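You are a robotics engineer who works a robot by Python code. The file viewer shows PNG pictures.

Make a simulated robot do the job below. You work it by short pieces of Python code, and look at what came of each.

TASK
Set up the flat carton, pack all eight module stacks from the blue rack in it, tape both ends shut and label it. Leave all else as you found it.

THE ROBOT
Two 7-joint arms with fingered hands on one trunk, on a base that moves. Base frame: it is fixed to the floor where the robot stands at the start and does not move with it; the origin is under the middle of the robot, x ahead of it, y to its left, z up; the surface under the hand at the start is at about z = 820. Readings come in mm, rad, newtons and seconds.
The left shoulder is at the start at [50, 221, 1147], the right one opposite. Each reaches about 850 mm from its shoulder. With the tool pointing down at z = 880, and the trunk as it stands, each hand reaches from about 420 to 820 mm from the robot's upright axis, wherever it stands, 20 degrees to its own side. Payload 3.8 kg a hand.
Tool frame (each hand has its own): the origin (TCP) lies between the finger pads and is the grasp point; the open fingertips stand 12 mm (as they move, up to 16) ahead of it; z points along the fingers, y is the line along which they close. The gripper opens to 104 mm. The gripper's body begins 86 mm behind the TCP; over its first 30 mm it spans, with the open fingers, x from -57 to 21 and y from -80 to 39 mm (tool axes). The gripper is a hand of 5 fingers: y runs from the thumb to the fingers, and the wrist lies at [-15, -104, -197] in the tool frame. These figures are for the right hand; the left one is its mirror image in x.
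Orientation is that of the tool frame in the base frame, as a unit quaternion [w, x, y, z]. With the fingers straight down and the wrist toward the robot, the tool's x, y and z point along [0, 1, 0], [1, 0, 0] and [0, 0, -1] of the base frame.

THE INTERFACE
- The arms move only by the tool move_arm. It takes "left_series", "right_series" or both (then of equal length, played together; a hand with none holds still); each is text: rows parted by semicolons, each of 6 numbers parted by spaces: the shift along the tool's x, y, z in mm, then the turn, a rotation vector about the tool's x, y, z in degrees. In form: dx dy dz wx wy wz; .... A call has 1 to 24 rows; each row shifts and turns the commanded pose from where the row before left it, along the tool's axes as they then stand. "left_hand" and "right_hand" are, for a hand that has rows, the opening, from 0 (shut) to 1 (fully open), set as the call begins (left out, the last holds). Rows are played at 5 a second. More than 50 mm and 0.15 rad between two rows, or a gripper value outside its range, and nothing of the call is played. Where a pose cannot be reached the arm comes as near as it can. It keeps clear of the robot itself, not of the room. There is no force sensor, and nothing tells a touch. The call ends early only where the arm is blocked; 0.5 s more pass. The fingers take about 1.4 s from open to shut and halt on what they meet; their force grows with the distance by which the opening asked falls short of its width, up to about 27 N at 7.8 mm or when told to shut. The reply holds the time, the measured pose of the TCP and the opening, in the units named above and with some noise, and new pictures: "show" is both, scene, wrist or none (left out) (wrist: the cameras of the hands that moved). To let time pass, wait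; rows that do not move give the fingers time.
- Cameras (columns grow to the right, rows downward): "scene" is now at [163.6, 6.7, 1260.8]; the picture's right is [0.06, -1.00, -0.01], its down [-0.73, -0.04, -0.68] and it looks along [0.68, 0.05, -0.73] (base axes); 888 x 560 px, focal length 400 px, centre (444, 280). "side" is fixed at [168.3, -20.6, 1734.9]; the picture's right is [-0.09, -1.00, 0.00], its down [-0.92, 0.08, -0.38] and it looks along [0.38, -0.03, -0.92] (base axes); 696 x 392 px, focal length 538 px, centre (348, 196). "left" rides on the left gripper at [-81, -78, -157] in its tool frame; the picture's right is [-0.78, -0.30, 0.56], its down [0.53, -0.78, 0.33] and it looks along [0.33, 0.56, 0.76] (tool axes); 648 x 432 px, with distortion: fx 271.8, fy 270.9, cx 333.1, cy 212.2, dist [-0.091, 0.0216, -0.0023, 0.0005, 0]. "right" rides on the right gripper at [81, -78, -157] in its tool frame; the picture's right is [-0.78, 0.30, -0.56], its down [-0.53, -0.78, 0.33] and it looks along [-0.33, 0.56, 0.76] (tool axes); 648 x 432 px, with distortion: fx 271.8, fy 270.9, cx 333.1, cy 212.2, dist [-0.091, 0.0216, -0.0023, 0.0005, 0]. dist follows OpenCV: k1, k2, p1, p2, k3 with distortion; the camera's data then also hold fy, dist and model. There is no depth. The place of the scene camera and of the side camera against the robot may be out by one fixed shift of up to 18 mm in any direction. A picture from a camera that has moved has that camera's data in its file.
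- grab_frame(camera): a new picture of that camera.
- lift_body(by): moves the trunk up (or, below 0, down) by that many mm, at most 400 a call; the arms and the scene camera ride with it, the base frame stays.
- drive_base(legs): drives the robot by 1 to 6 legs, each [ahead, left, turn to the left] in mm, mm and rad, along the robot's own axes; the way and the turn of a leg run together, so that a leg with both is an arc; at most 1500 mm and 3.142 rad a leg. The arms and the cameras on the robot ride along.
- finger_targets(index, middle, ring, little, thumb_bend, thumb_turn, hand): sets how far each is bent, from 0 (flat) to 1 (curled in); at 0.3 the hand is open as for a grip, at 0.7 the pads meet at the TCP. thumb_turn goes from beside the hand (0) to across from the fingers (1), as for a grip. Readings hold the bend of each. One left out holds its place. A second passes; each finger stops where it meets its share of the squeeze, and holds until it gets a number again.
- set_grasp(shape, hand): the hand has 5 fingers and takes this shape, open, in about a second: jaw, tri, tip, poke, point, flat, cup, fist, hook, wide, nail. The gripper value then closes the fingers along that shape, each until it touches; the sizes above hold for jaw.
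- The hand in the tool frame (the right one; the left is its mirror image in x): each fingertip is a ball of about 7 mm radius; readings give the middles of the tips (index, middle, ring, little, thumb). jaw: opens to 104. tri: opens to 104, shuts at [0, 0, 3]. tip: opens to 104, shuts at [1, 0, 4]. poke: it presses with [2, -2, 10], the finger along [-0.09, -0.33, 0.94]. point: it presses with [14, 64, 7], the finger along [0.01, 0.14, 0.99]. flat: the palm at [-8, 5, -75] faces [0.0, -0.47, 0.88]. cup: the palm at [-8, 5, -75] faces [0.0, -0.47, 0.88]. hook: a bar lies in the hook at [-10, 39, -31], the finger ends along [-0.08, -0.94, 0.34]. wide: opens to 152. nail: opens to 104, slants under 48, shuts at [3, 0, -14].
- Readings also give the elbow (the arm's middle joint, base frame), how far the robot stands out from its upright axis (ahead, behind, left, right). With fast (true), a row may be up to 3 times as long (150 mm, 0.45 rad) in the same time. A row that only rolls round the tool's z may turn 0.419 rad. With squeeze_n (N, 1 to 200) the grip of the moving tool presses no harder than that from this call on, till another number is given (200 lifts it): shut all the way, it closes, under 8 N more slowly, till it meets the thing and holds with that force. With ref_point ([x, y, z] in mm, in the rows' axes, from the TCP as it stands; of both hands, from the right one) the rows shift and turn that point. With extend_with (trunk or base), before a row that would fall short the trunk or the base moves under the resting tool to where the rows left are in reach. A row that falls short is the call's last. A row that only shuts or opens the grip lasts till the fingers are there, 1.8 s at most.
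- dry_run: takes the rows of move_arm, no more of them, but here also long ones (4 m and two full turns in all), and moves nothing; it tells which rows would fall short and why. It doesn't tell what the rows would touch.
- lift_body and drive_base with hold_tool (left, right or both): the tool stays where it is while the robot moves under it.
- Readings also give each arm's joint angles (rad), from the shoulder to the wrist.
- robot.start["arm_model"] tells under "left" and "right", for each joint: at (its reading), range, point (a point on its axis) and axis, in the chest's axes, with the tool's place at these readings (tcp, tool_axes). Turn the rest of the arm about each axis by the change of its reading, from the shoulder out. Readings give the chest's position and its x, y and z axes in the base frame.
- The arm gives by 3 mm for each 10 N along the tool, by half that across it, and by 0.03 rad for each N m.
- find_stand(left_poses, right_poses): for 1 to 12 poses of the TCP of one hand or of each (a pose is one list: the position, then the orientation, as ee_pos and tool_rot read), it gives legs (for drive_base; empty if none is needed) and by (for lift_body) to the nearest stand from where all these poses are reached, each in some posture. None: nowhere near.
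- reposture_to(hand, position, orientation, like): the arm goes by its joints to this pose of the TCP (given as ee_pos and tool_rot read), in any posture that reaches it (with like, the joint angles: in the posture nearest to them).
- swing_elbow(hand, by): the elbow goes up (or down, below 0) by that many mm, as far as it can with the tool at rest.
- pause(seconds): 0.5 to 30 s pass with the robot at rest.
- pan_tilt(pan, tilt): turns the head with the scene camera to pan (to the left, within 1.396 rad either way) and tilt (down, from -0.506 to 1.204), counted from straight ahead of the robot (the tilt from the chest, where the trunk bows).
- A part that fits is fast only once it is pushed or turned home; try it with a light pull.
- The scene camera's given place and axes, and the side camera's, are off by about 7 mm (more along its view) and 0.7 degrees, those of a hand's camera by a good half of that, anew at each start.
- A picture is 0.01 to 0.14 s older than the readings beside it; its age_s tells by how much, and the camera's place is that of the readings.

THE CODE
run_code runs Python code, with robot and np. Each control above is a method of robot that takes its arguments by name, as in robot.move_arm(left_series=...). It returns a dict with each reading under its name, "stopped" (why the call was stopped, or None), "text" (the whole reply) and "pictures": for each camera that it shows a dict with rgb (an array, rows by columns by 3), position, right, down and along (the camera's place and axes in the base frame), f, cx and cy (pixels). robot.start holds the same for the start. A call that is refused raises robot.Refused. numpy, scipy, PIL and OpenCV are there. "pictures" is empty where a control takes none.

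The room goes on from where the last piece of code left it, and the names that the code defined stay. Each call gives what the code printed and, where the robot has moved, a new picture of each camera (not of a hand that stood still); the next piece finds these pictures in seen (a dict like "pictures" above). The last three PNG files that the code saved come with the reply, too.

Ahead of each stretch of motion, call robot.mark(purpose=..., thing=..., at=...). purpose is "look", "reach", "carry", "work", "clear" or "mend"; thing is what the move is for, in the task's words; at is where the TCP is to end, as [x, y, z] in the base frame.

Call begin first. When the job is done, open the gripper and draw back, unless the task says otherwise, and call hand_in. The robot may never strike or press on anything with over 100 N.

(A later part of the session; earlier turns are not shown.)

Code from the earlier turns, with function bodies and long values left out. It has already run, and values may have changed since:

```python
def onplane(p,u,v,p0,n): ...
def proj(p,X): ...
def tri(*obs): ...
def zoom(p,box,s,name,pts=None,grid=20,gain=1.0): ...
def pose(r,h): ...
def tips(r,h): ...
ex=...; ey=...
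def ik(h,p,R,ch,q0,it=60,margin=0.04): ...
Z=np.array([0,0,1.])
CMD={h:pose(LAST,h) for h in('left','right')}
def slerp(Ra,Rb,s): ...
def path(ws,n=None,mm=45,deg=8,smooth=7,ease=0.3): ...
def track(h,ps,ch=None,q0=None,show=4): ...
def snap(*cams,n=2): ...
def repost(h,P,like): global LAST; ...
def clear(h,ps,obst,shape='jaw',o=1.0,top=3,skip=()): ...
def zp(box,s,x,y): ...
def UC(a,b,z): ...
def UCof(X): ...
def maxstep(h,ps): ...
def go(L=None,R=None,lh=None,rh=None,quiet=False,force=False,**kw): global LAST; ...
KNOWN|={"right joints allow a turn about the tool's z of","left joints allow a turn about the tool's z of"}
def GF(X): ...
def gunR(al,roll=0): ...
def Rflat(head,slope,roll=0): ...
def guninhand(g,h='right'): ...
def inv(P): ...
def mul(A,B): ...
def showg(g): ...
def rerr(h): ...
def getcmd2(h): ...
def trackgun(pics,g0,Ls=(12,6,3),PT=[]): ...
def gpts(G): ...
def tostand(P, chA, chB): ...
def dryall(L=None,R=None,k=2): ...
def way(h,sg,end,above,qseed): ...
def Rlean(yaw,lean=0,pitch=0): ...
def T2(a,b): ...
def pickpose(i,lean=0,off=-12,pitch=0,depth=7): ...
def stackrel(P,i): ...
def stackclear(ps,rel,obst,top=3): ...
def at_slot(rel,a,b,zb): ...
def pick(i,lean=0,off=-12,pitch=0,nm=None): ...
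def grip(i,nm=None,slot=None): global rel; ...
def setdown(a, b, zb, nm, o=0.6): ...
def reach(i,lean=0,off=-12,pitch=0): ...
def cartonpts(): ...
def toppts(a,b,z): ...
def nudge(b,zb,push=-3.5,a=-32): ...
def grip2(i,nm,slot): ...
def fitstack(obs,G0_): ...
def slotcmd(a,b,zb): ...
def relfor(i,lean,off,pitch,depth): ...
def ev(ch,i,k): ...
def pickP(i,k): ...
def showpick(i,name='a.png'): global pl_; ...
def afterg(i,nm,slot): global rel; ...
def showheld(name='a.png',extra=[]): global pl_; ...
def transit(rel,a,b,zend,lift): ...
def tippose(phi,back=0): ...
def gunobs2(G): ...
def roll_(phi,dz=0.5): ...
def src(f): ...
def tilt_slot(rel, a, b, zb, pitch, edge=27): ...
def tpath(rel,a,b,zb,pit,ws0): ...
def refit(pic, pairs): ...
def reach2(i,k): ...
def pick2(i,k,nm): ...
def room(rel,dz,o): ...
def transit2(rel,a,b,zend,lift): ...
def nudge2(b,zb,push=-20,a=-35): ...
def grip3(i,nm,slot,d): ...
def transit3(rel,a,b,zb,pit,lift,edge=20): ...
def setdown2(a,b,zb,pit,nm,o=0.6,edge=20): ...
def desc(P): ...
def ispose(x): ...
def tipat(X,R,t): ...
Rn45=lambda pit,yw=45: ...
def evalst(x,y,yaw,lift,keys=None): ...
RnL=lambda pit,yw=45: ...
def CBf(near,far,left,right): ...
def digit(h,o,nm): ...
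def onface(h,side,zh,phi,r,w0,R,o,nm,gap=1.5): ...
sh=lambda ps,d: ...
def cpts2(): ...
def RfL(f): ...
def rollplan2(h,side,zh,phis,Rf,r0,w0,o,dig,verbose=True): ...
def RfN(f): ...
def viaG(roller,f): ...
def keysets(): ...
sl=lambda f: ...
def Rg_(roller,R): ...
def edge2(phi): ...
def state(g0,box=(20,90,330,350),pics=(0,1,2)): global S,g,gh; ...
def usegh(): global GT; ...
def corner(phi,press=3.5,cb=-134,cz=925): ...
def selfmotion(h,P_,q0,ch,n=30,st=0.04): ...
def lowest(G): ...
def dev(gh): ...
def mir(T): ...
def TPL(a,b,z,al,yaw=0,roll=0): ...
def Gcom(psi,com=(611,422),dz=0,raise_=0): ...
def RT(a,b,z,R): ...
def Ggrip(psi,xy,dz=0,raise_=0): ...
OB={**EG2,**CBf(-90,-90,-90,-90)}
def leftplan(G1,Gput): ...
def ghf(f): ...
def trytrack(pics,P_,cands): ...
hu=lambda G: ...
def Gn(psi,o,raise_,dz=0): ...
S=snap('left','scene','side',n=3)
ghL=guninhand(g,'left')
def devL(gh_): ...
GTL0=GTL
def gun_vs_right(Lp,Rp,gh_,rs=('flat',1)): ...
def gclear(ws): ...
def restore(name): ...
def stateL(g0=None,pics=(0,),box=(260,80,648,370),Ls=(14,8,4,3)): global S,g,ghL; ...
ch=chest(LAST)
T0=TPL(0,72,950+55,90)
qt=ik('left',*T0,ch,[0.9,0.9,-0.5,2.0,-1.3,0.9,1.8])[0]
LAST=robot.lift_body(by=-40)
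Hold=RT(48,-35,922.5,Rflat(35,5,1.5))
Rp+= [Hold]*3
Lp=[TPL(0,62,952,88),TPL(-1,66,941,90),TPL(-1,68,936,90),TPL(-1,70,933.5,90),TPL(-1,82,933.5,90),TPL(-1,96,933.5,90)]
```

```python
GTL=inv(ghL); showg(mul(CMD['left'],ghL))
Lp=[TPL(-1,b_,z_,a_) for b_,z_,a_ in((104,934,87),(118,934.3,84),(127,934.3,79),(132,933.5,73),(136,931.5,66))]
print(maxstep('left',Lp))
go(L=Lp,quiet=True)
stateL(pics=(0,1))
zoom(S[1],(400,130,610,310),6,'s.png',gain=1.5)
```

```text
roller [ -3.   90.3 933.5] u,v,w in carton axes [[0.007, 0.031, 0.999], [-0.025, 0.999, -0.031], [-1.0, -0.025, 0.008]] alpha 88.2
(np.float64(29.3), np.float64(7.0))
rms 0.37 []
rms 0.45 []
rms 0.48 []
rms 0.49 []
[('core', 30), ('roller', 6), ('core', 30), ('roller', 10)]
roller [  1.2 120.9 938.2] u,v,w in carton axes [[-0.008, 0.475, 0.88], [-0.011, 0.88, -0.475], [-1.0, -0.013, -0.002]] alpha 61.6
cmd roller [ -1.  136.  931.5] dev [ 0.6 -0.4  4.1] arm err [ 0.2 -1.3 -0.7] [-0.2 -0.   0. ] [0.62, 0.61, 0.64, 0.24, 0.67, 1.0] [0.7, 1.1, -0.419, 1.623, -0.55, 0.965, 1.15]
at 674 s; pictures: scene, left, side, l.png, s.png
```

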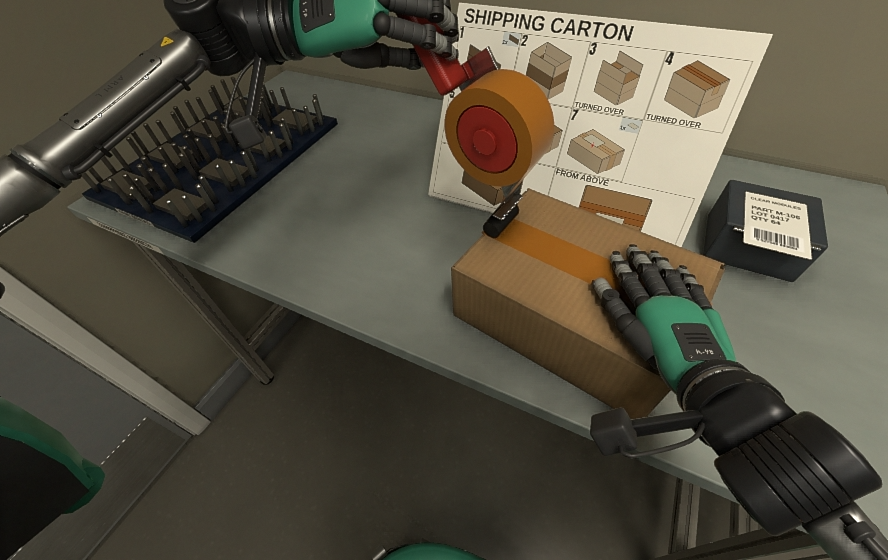

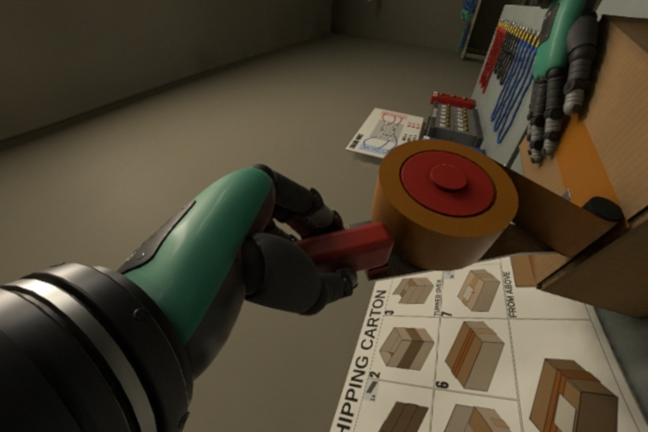

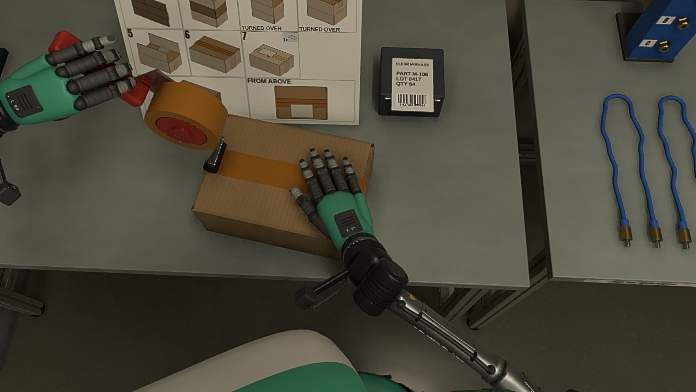

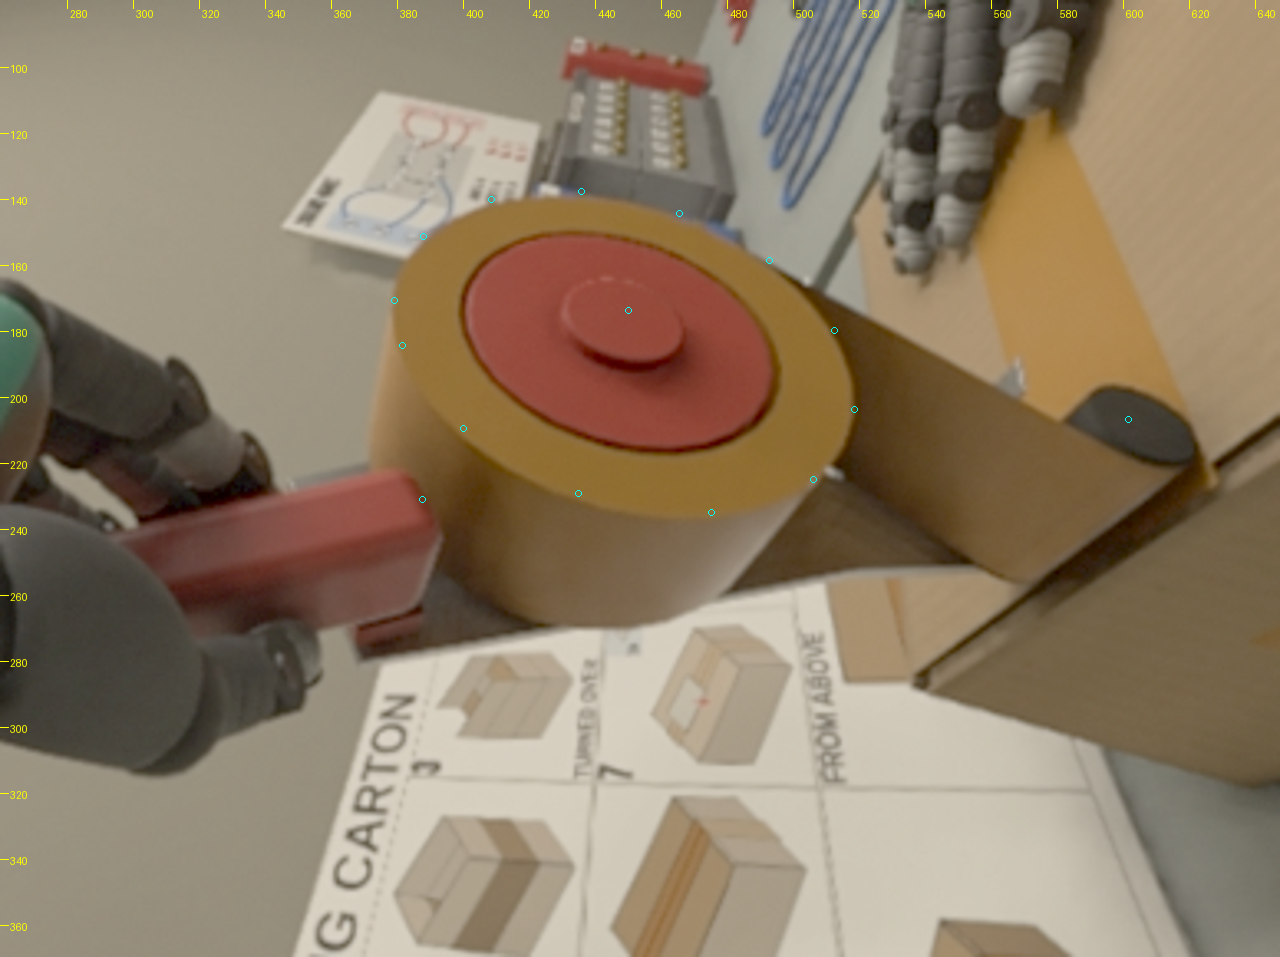

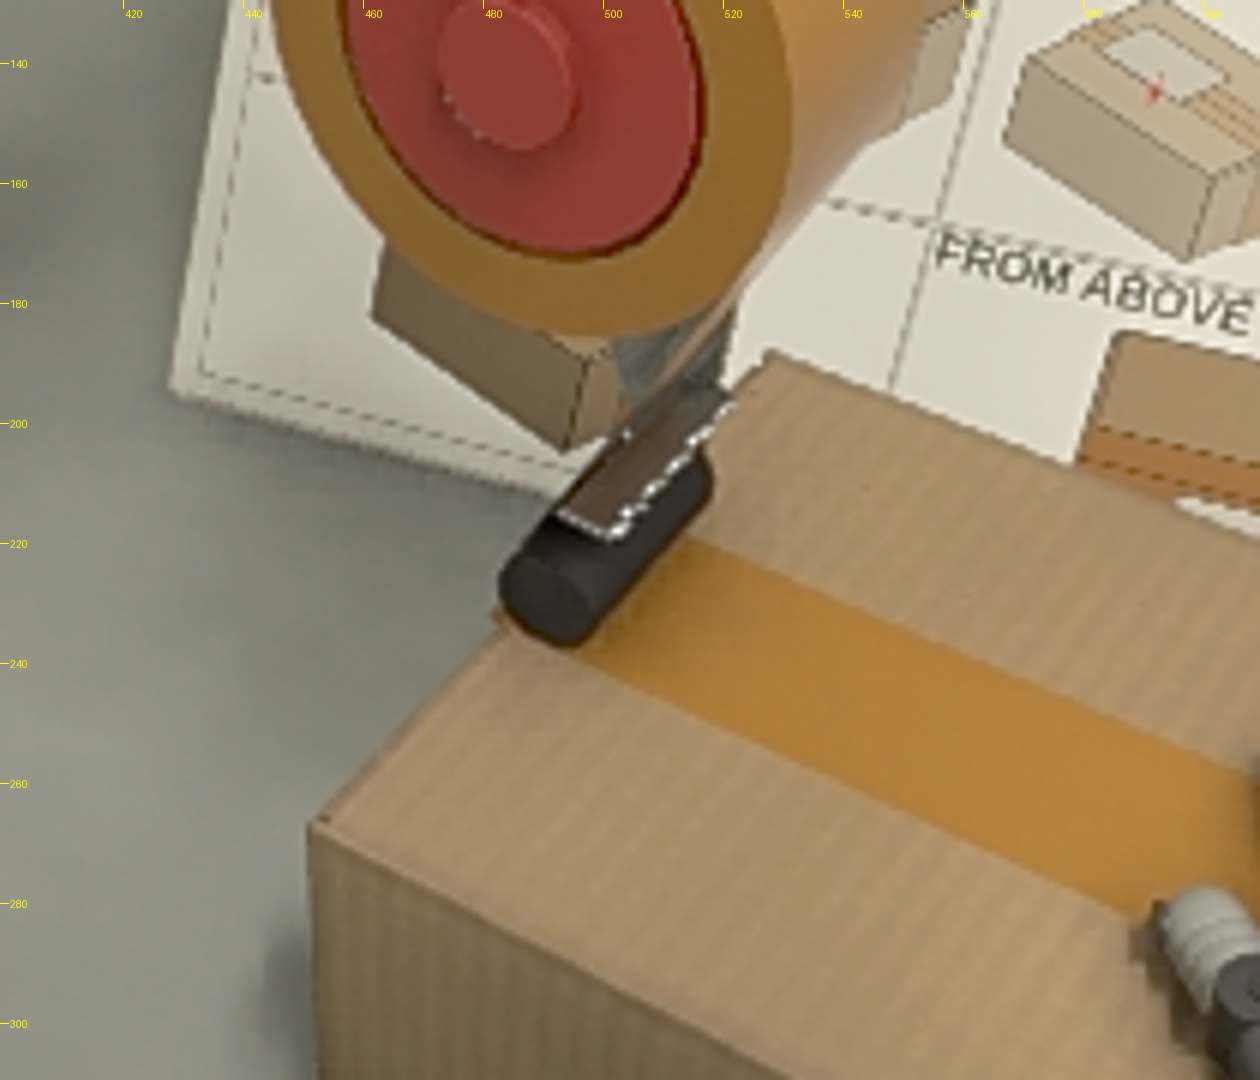

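```python
GTL=inv(ghL); showg(mul(CMD['left'],ghL))
Lp=[TPL(-0.5,b_,z_,a_) for b_,z_,a_ in((126,937,57),(130,936.5,52),(134,935,47),(137,932.5,43))]
print(maxstep('left',Lp))
go(L=Lp,quiet=True)
stateL(pics=(0,1))
zoom(S[1],(380,120,590,300),6,'s.png',gain=1.5)
```

```text
roller [  0.9 123.  938.5] u,v,w in carton axes [[-0.007, 0.472, 0.882], [-0.01, 0.882, -0.472], [-1.0, -0.012, -0.001]] alpha 61.9
(np.float64(21.7), np.float64(5.0))
rms 0.26 []
rms 0.42 []
rms 0.44 []
rms 0.44 []
[('core', 30), ('roller', 9), ('core', 30), ('roller', 10)]
roller [  5.  128.5 937.5] u,v,w in carton axes [[-0.031, 0.766, 0.642], [-0.017, 0.642, -0.767], [-0.999, -0.035, -0.007]] alpha 39.9
cmd roller [ -0.5 137.  932.5] dev [ 1.1 -1.8  3.2] arm err [ 0.1  0.2 -1.7] [ 0.1 -0.  -0.1] [0.62, 0.62, 0.67, 0.24, 0.67, 1.0] [0.634, 0.937, -0.356, 1.243, -0.342, 1.234, 1.033]
at 676 s; pictures: scene, right, left, side, l.png, s.png
```

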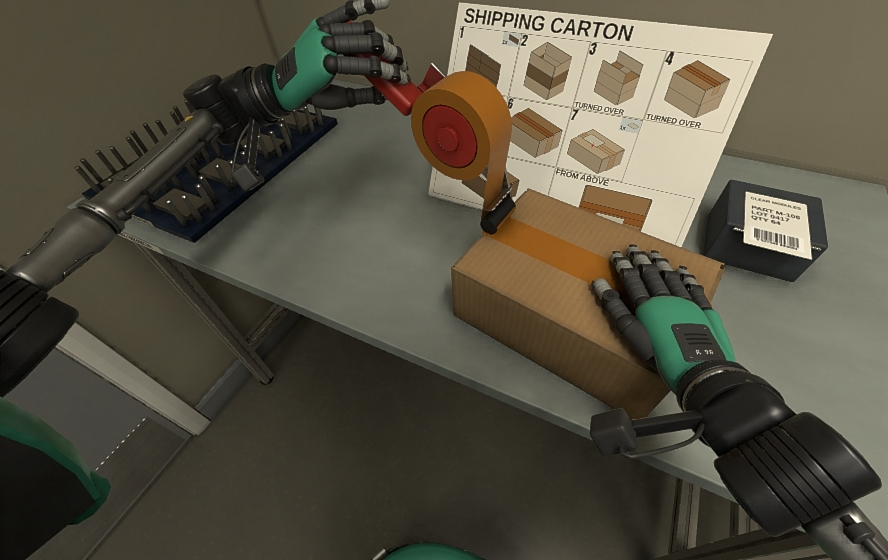

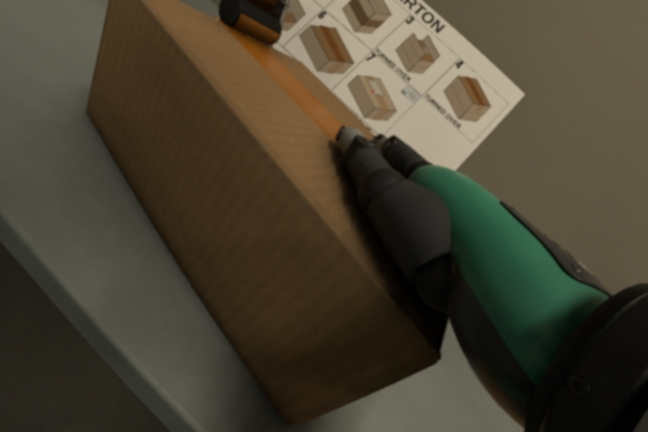

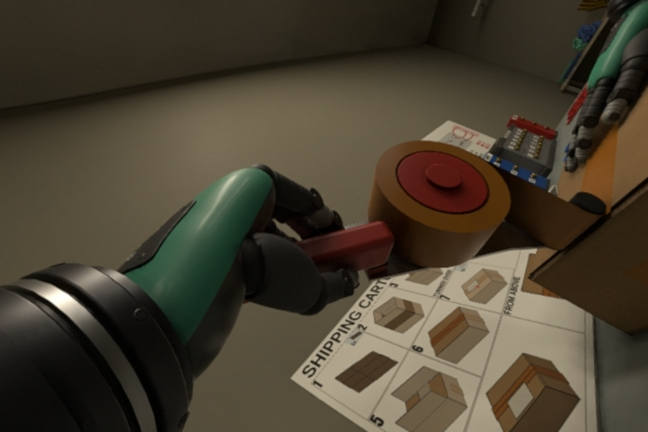

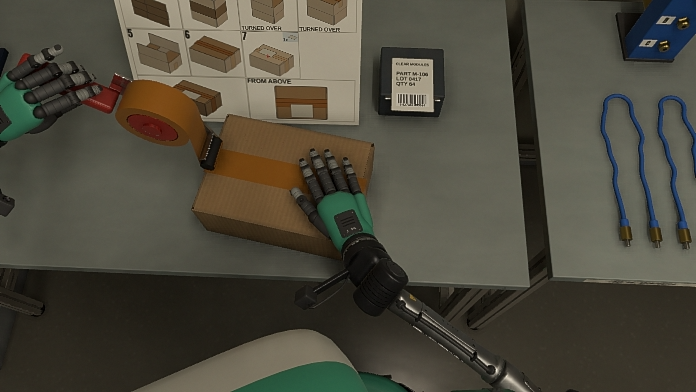

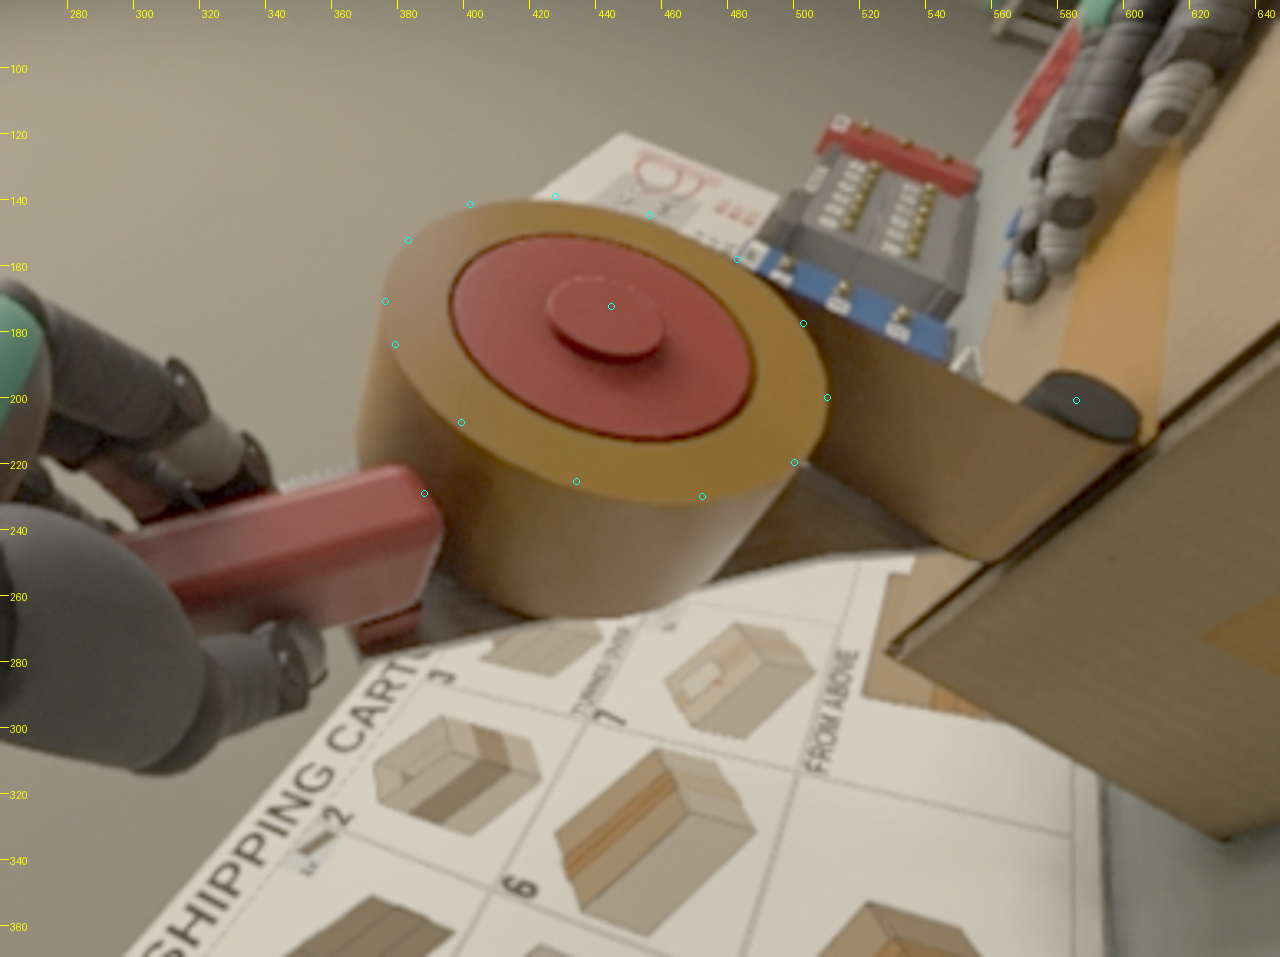

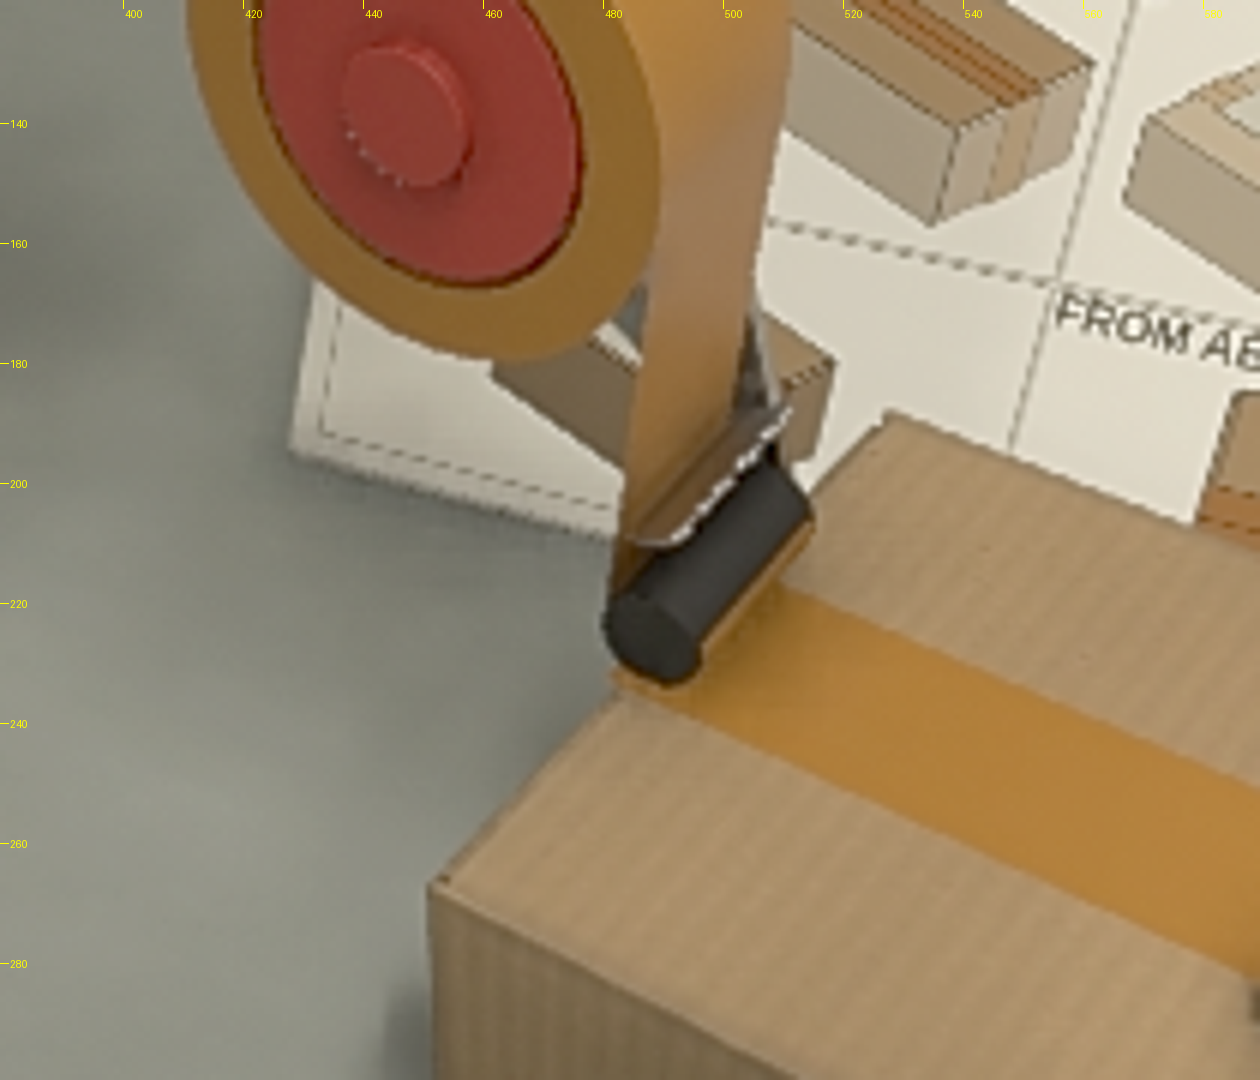

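```python
GTL=inv(ghL); showg(mul(CMD['left'],ghL))
Lp=[TPL(3,b_,z_,a_,-1,1) for b_,z_,a_ in((133,939,37),(137,938.5,34),(139.5,937,32))]
print(maxstep('left',Lp))
go(L=Lp,quiet=True)
stateL(pics=(0,1),Ls=(20,10,4,3))
zoom(S[1],(360,120,570,300),6,'s.png',gain=1.5)
```

```text
roller [  5.  127.9 939.4] u,v,w in carton axes [[-0.032, 0.768, 0.64], [-0.018, 0.64, -0.768], [-0.999, -0.036, -0.007]] alpha 39.8
(np.float64(16.8), np.float64(4.4))
rms 5.23 []
rms 0.75 []
rms 0.7 []
rms 0.75 []
[('core', 30), ('core', 30)]
roller [ -2.3 128.9 929.9] u,v,w in carton axes [[0.086, 0.927, 0.365], [0.142, 0.351, -0.925], [-0.986, 0.132, -0.102]] alpha 21.5
cmd roller [  3.  139.5 937. ] dev [-8.9  2.7 11.3] arm err [ 0.3 -0.  -0.9] [ 0.6 -0.1 -0.2] [0.65, 0.62, 0.67, 0.27, 0.66, 1.0] [0.792, 0.801, -0.419, 0.89, -0.34, 1.461, 1.056]
at 678 s; pictures: scene, left, side, l.png, s.png
```

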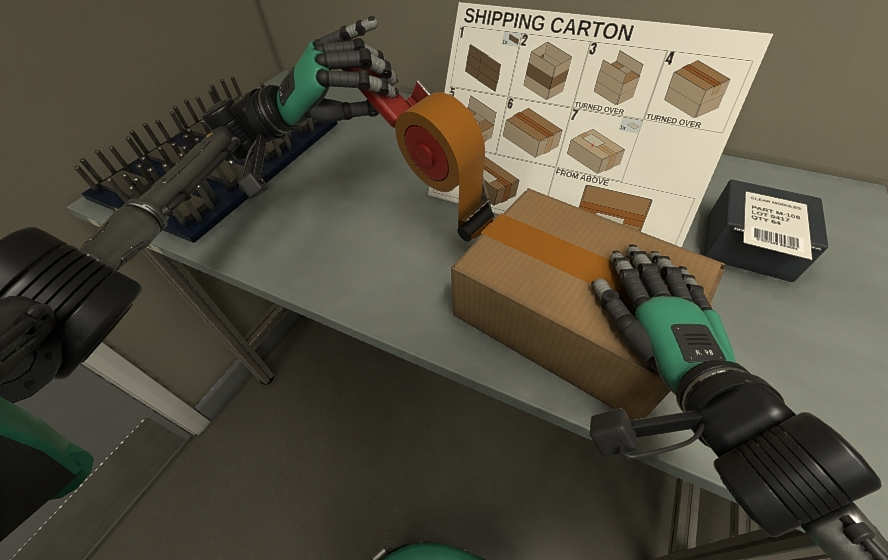

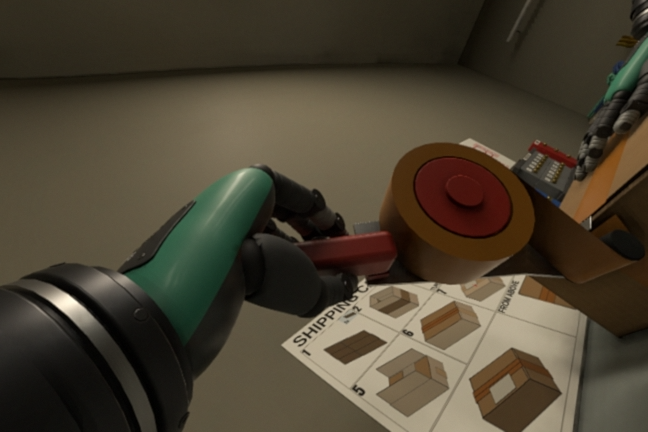

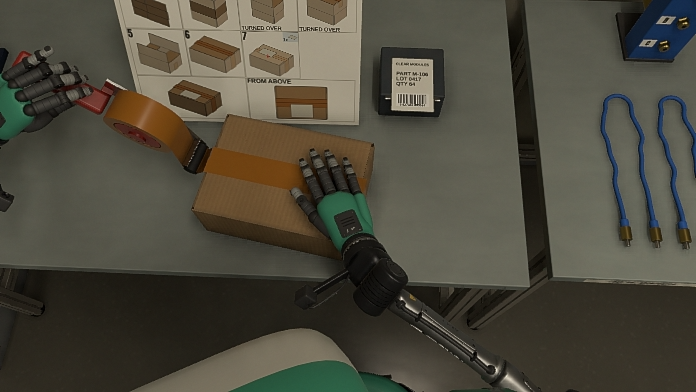

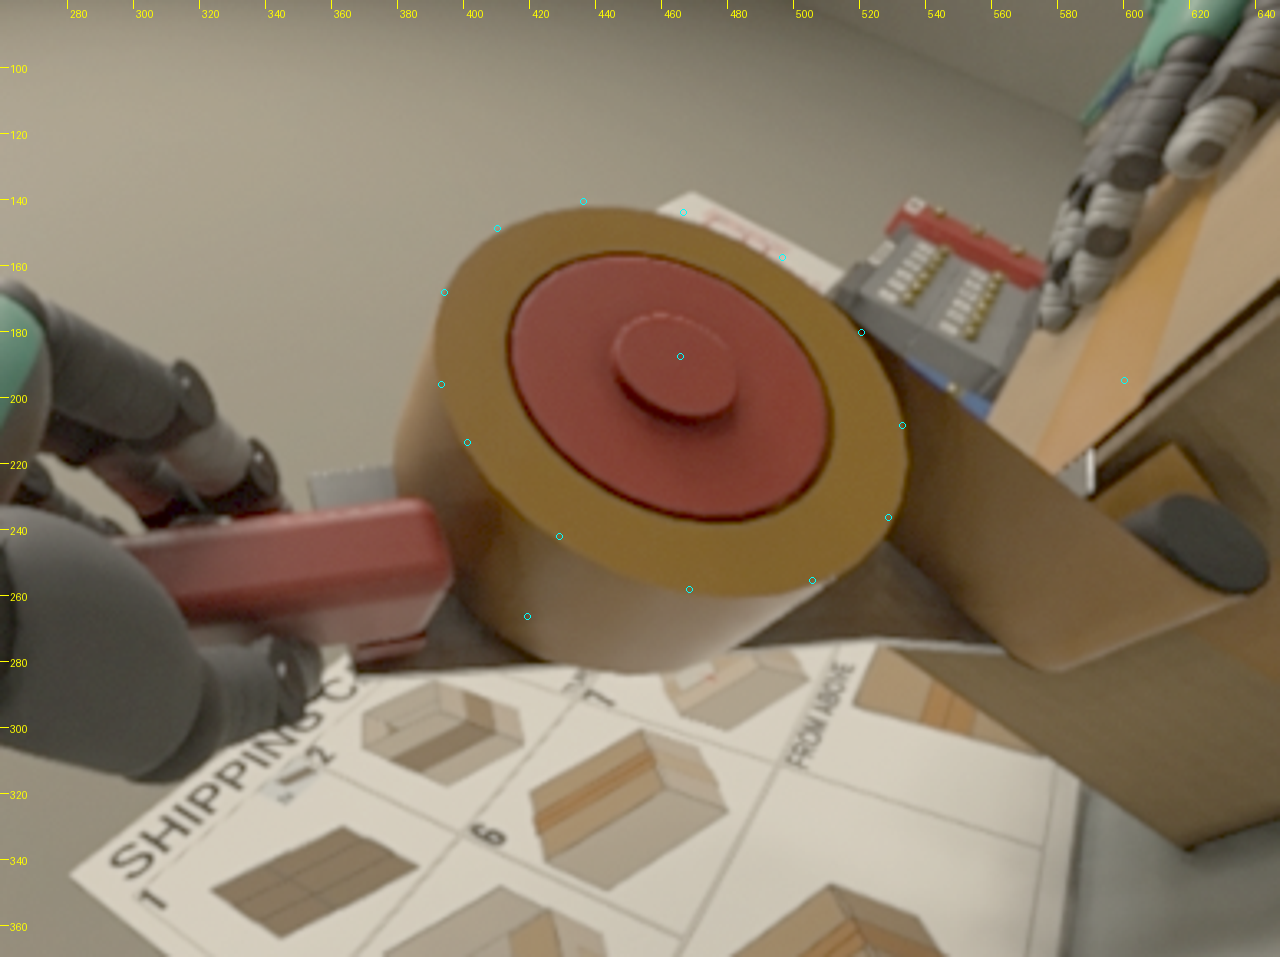

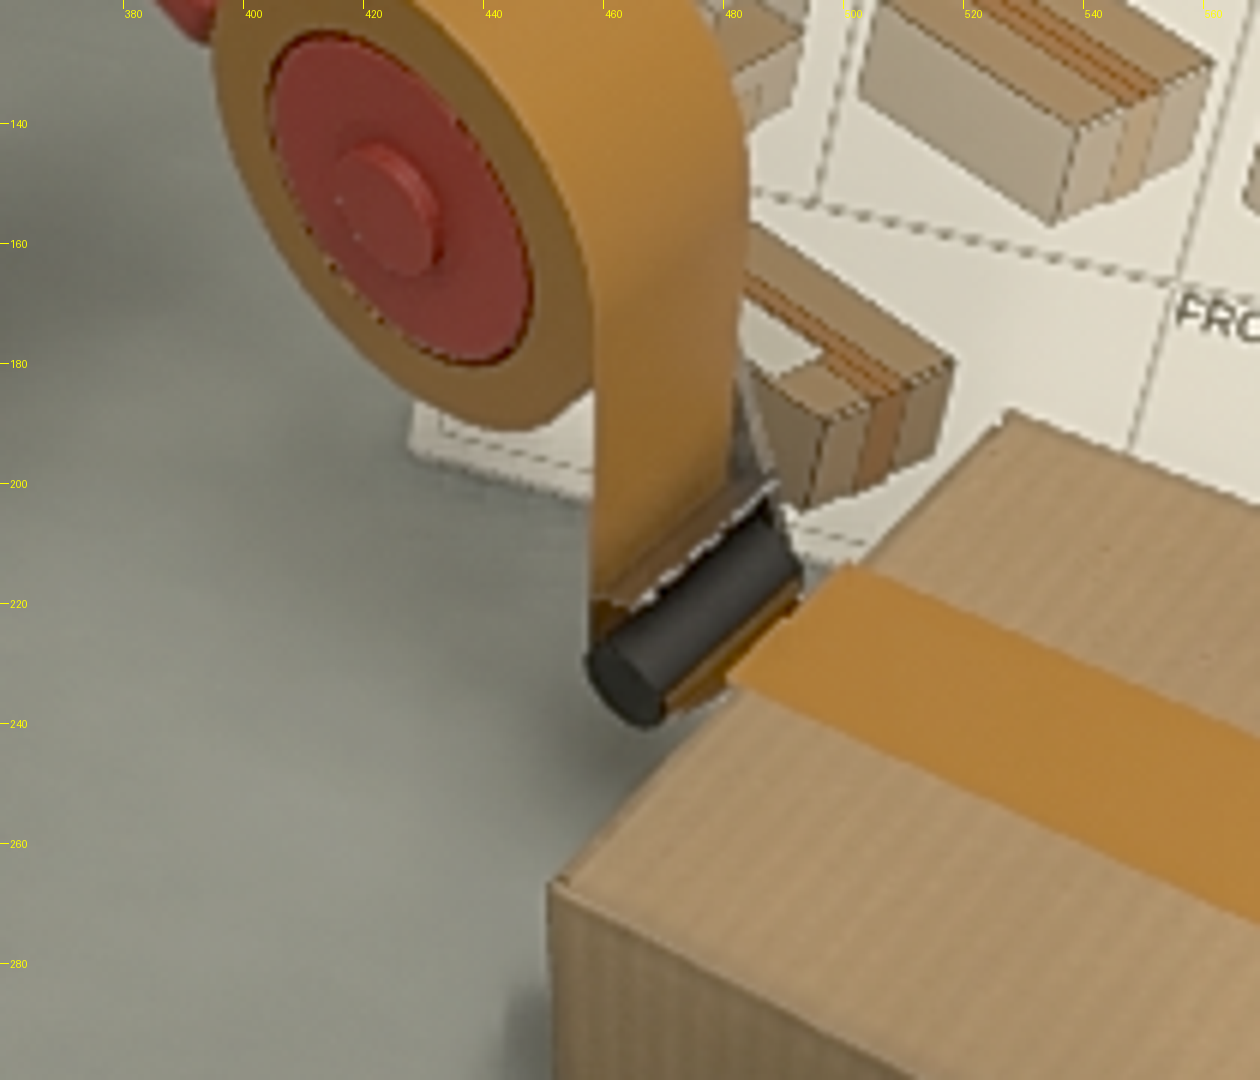

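```python
bL=((260,80,648,370),3.3); bS=((360,120,570,300),6)
PT=[('roller',(S[0],*zp(*bL,1203,543))),('roller',(S[1],*zp(*bS,624,688)))]*2
print(UCof(tri(PT[0][1],PT[1][1])[0]))
g=trackgun([S[0],S[1]],mul(pose(LAST,'left'),inv(GTL0 if False else inv(ghL))),Ls=(8,),PT=PT*3)
g=trackgun([S[0],S[1],S[2]],g,Ls=(6,4,3),PT=PT); ghL=guninhand(g,'left'); print(inv(ghL)[0],inv(ghL)[1].round(2).tolist())
Sx=snap('left',n=8); zoom(Sx,(548,160,648,300),9,'l.png',gain=2.6,grid=10)
print('span end on wall',UCof(onplane(S[0],*zp(*bL,1172,445),UC(0,135,0),ey)))
```

```text
[-19.7 166.6 899.9]
rms 0.8 []
[('core', 30), ('core', 30)]
roller [  4.8 164.4 903.1] u,v,w in carton axes [[0.035, 0.727, 0.685], [0.167, 0.672, -0.722], [-0.985, 0.14, -0.098]] alpha 43.3
rms 1.07 []
rms 1.1 []
rms 1.16 []
[('core', 30), ('roller', 5), ('core', 30), ('roller', 10), ('core', 8), ('roller', 10)]
roller [  4.7 164.1 903.5] u,v,w in carton axes [[0.033, 0.732, 0.681], [0.171, 0.667, -0.725], [-0.985, 0.14, -0.103]] alpha 42.9
[205.2  -2.5  -3.3] [[0.76, 0.28, -0.59], [0.28, -0.96, -0.1], [-0.59, -0.09, -0.8]]
span end on wall [-19.5 135.  910.4]
at 678 s; pictures: l.png
```

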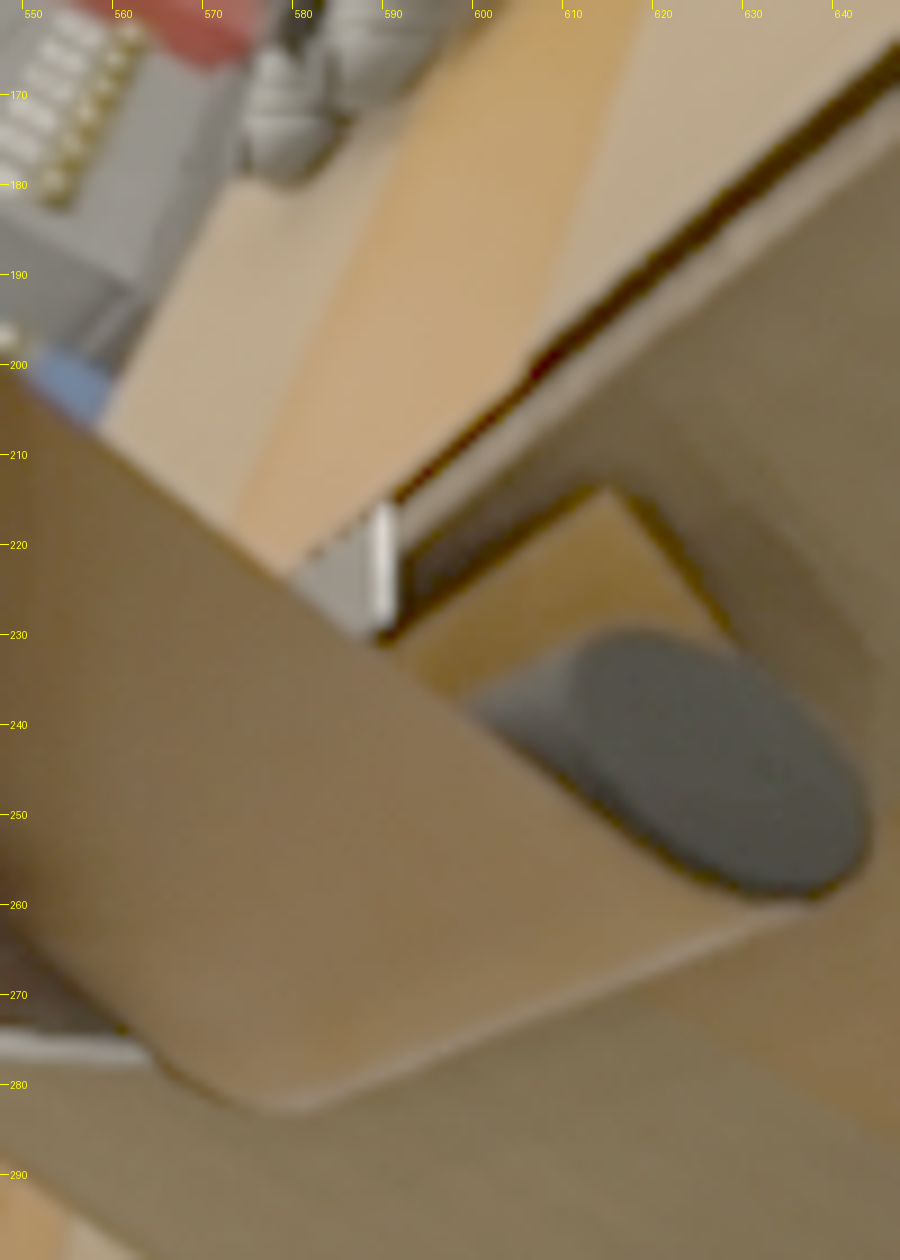

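```python
GTL=inv(ghL)
Lp=[TPL(3,157,911,39,-1,3),TPL(1,150,917,35,0,1),TPL(0,145,918.5,32),TPL(0,141.5,917,31)]
Ld=[TPL(0,141.5,z_,31) for z_ in(908,897,886,877)]
print(maxstep('left',Lp+Ld),track('left',Lp+Ld,show=2)[1:]); clear('left',Lp+Ld,OB,'jaw',0.3); dryall(L=Lp+Ld,k=1)
go(L=Lp,quiet=True)
def stateL2():
    global S,g,ghL
    S=snap('left','scene','side','right',n=4)
    g=trackgun([S[0],S[1],S[2]],mul(pose(LAST,'left'),ghL),Ls=(12,8,4,3)); ghL=guninhand(g,'left')
    e=pose(LAST,'left')[0]-CMD['left'][0]; print('cmd roller',UCof(mul(CMD['left'],inv(GTL))[0]).round(1),'dev',devL(ghL),'arm err',np.round([e@ex,e@ey,e[2]],1),rerr('left').round(2),LAST['left_bend'],LAST['left_joint angles'])
    zoom(S[0],(508,140,648,310),7,'l.png',grid=10,gain=2.5,pts=proj(S[0],gpts(g)))
    zoom(S[2],(100,80,300,260),5,'d.png',gain=1.5)
stateL2()
```

```text
left 0 [ 665.9  358.  1041.7] [0.63, 0.91, -0.38, 1.13, -0.29, 1.18, 1.17] e 0 0 elb [ 241.  505. 1042.] wr [ 565.  556. 1016.]
left 2 [ 654.9  364.8 1029.4] [0.54, 0.87, -0.31, 1.12, -0.19, 1.21, 1.12] e 0 0 elb [ 230.  498. 1024.] wr [551. 556. 977.]
left 4 [ 654.4  363.3 1015.8] [0.53, 0.84, -0.32, 1.08, -0.18, 1.24, 1.1] e 0 0 elb [ 231.  493. 1018.] wr [550. 553. 961.]
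left 6 [654.4 363.3 993.8] [0.55, 0.81, -0.34, 1.01, -0.2, 1.28, 1.07] e 0 0 elb [ 236.  485. 1013.] wr [550. 553. 939.]
left 7 [654.4 363.3 984.8] [0.55, 0.79, -0.35, 0.98, -0.2, 1.3, 1.06] e 0 0 elb [ 239.  482. 1011.] wr [550. 553. 930.]
(np.float64(11.0), np.float64(11.7)) (np.float64(0.001376555160734494), np.float64(0.7029871773750527))
left clear: [((52, 'wrist', 7), 'table'), ((85, 'wrist', 7), 'rack'), ((140, 'thumb', 7), 'sign')]
every row is in reach
Traceback (most recent call last):
  File "code436", line 5, in <module>
    go(L=Lp,quiet=True)
    ~~^^^^^^^^^^^^^^^^^
  File "code108", line 13, in go
    assert s[0]<=49.5*k and s[1]<=8.5*k,('step',h,s)
           ^^^^^^^^^^^^^^^^^^^^^^^^^^^^
AssertionError: ('step', 'left', (np.float64(11.0), np.float64(11.7)))
at 678 s; pictures: scene, side
```

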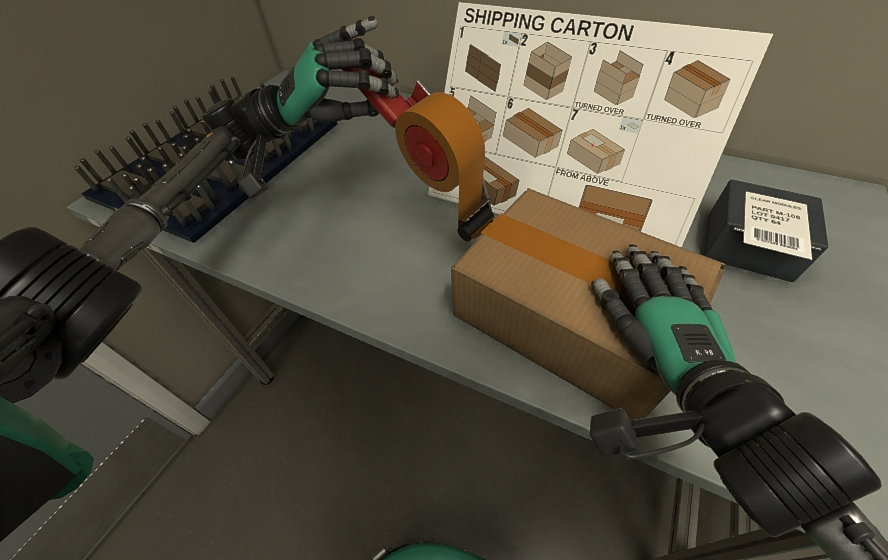

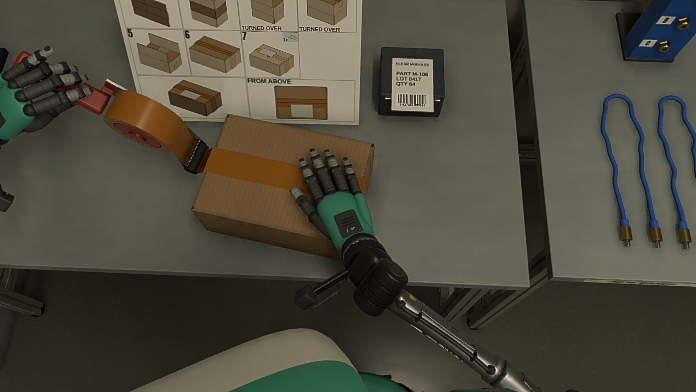

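```python
G0=mul(CMD['left'],ghL)
Lp=[mul((UC(a_,b_,z_),slerp(G0[1],gunR(28),f)),GTL) for a_,b_,z_,f in((3,158,910,.3),(1,151,916,.6),(0,146,918.5,.9),(0,141.5,917,1))]
Ld=[TPL(0,141.5,z_,28) for z_ in(908,897,886,877)]
print(maxstep('left',Lp+Ld)); clear('left',Lp+Ld,OB,'jaw',0.3)
go(L=Lp,quiet=True)
def stateL2():
    global S,g,ghL
    S=snap('left','scene','side','right',n=4)
    g=trackgun([S[0],S[1],S[2]],mul(pose(LAST,'left'),ghL),Ls=(12,8,4,3)); ghL=guninhand(g,'left')
    e=pose(LAST,'left')[0]-CMD['left'][0]; print('cmd roller',UCof(mul(CMD['left'],inv(GTL))[0]).round(1),'dev',devL(ghL),'arm err',np.round([e@ex,e@ey,e[2]],1),rerr('left').round(2),LAST['left_bend'],LAST['left_joint angles'])
    zoom(S[0],(508,140,648,310),7,'l.png',grid=10,gain=2.5,pts=proj(S[0],gpts(g)))
    zoom(S[2],(100,80,300,260),5,'d.png',gain=1.5)
stateL2()
```

```text
(np.float64(11.5), np.float64(5.1))
left clear: [((35, 'wrist', 7), 'table'), ((79, 'wrist', 7), 'rack'), ((134, 'thumb', 7), 'sign')]
rms 4.0 []
rms 0.51 []
rms 0.51 []
rms 0.52 []
[('core', 11), ('core', 30), ('core', 30)]
roller [  0.2 145.7 925.2] u,v,w in carton axes [[0.002, 0.856, 0.518], [-0.175, 0.51, -0.842], [-0.984, -0.089, 0.151]] alpha 31.2
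cmd roller [  0.  141.5 917. ] dev [10.1 -0.2 -3.1] arm err [-0.4 -1.1 -1.6] [ 0.   0.1 -0. ] [0.62, 0.62, 0.69, 0.29, 0.67, 1.0] [0.539, 0.82, -0.316, 1.051, -0.164, 1.253, 1.124]
at 680 s; pictures: scene, right, left, side, l.png, d.png
```

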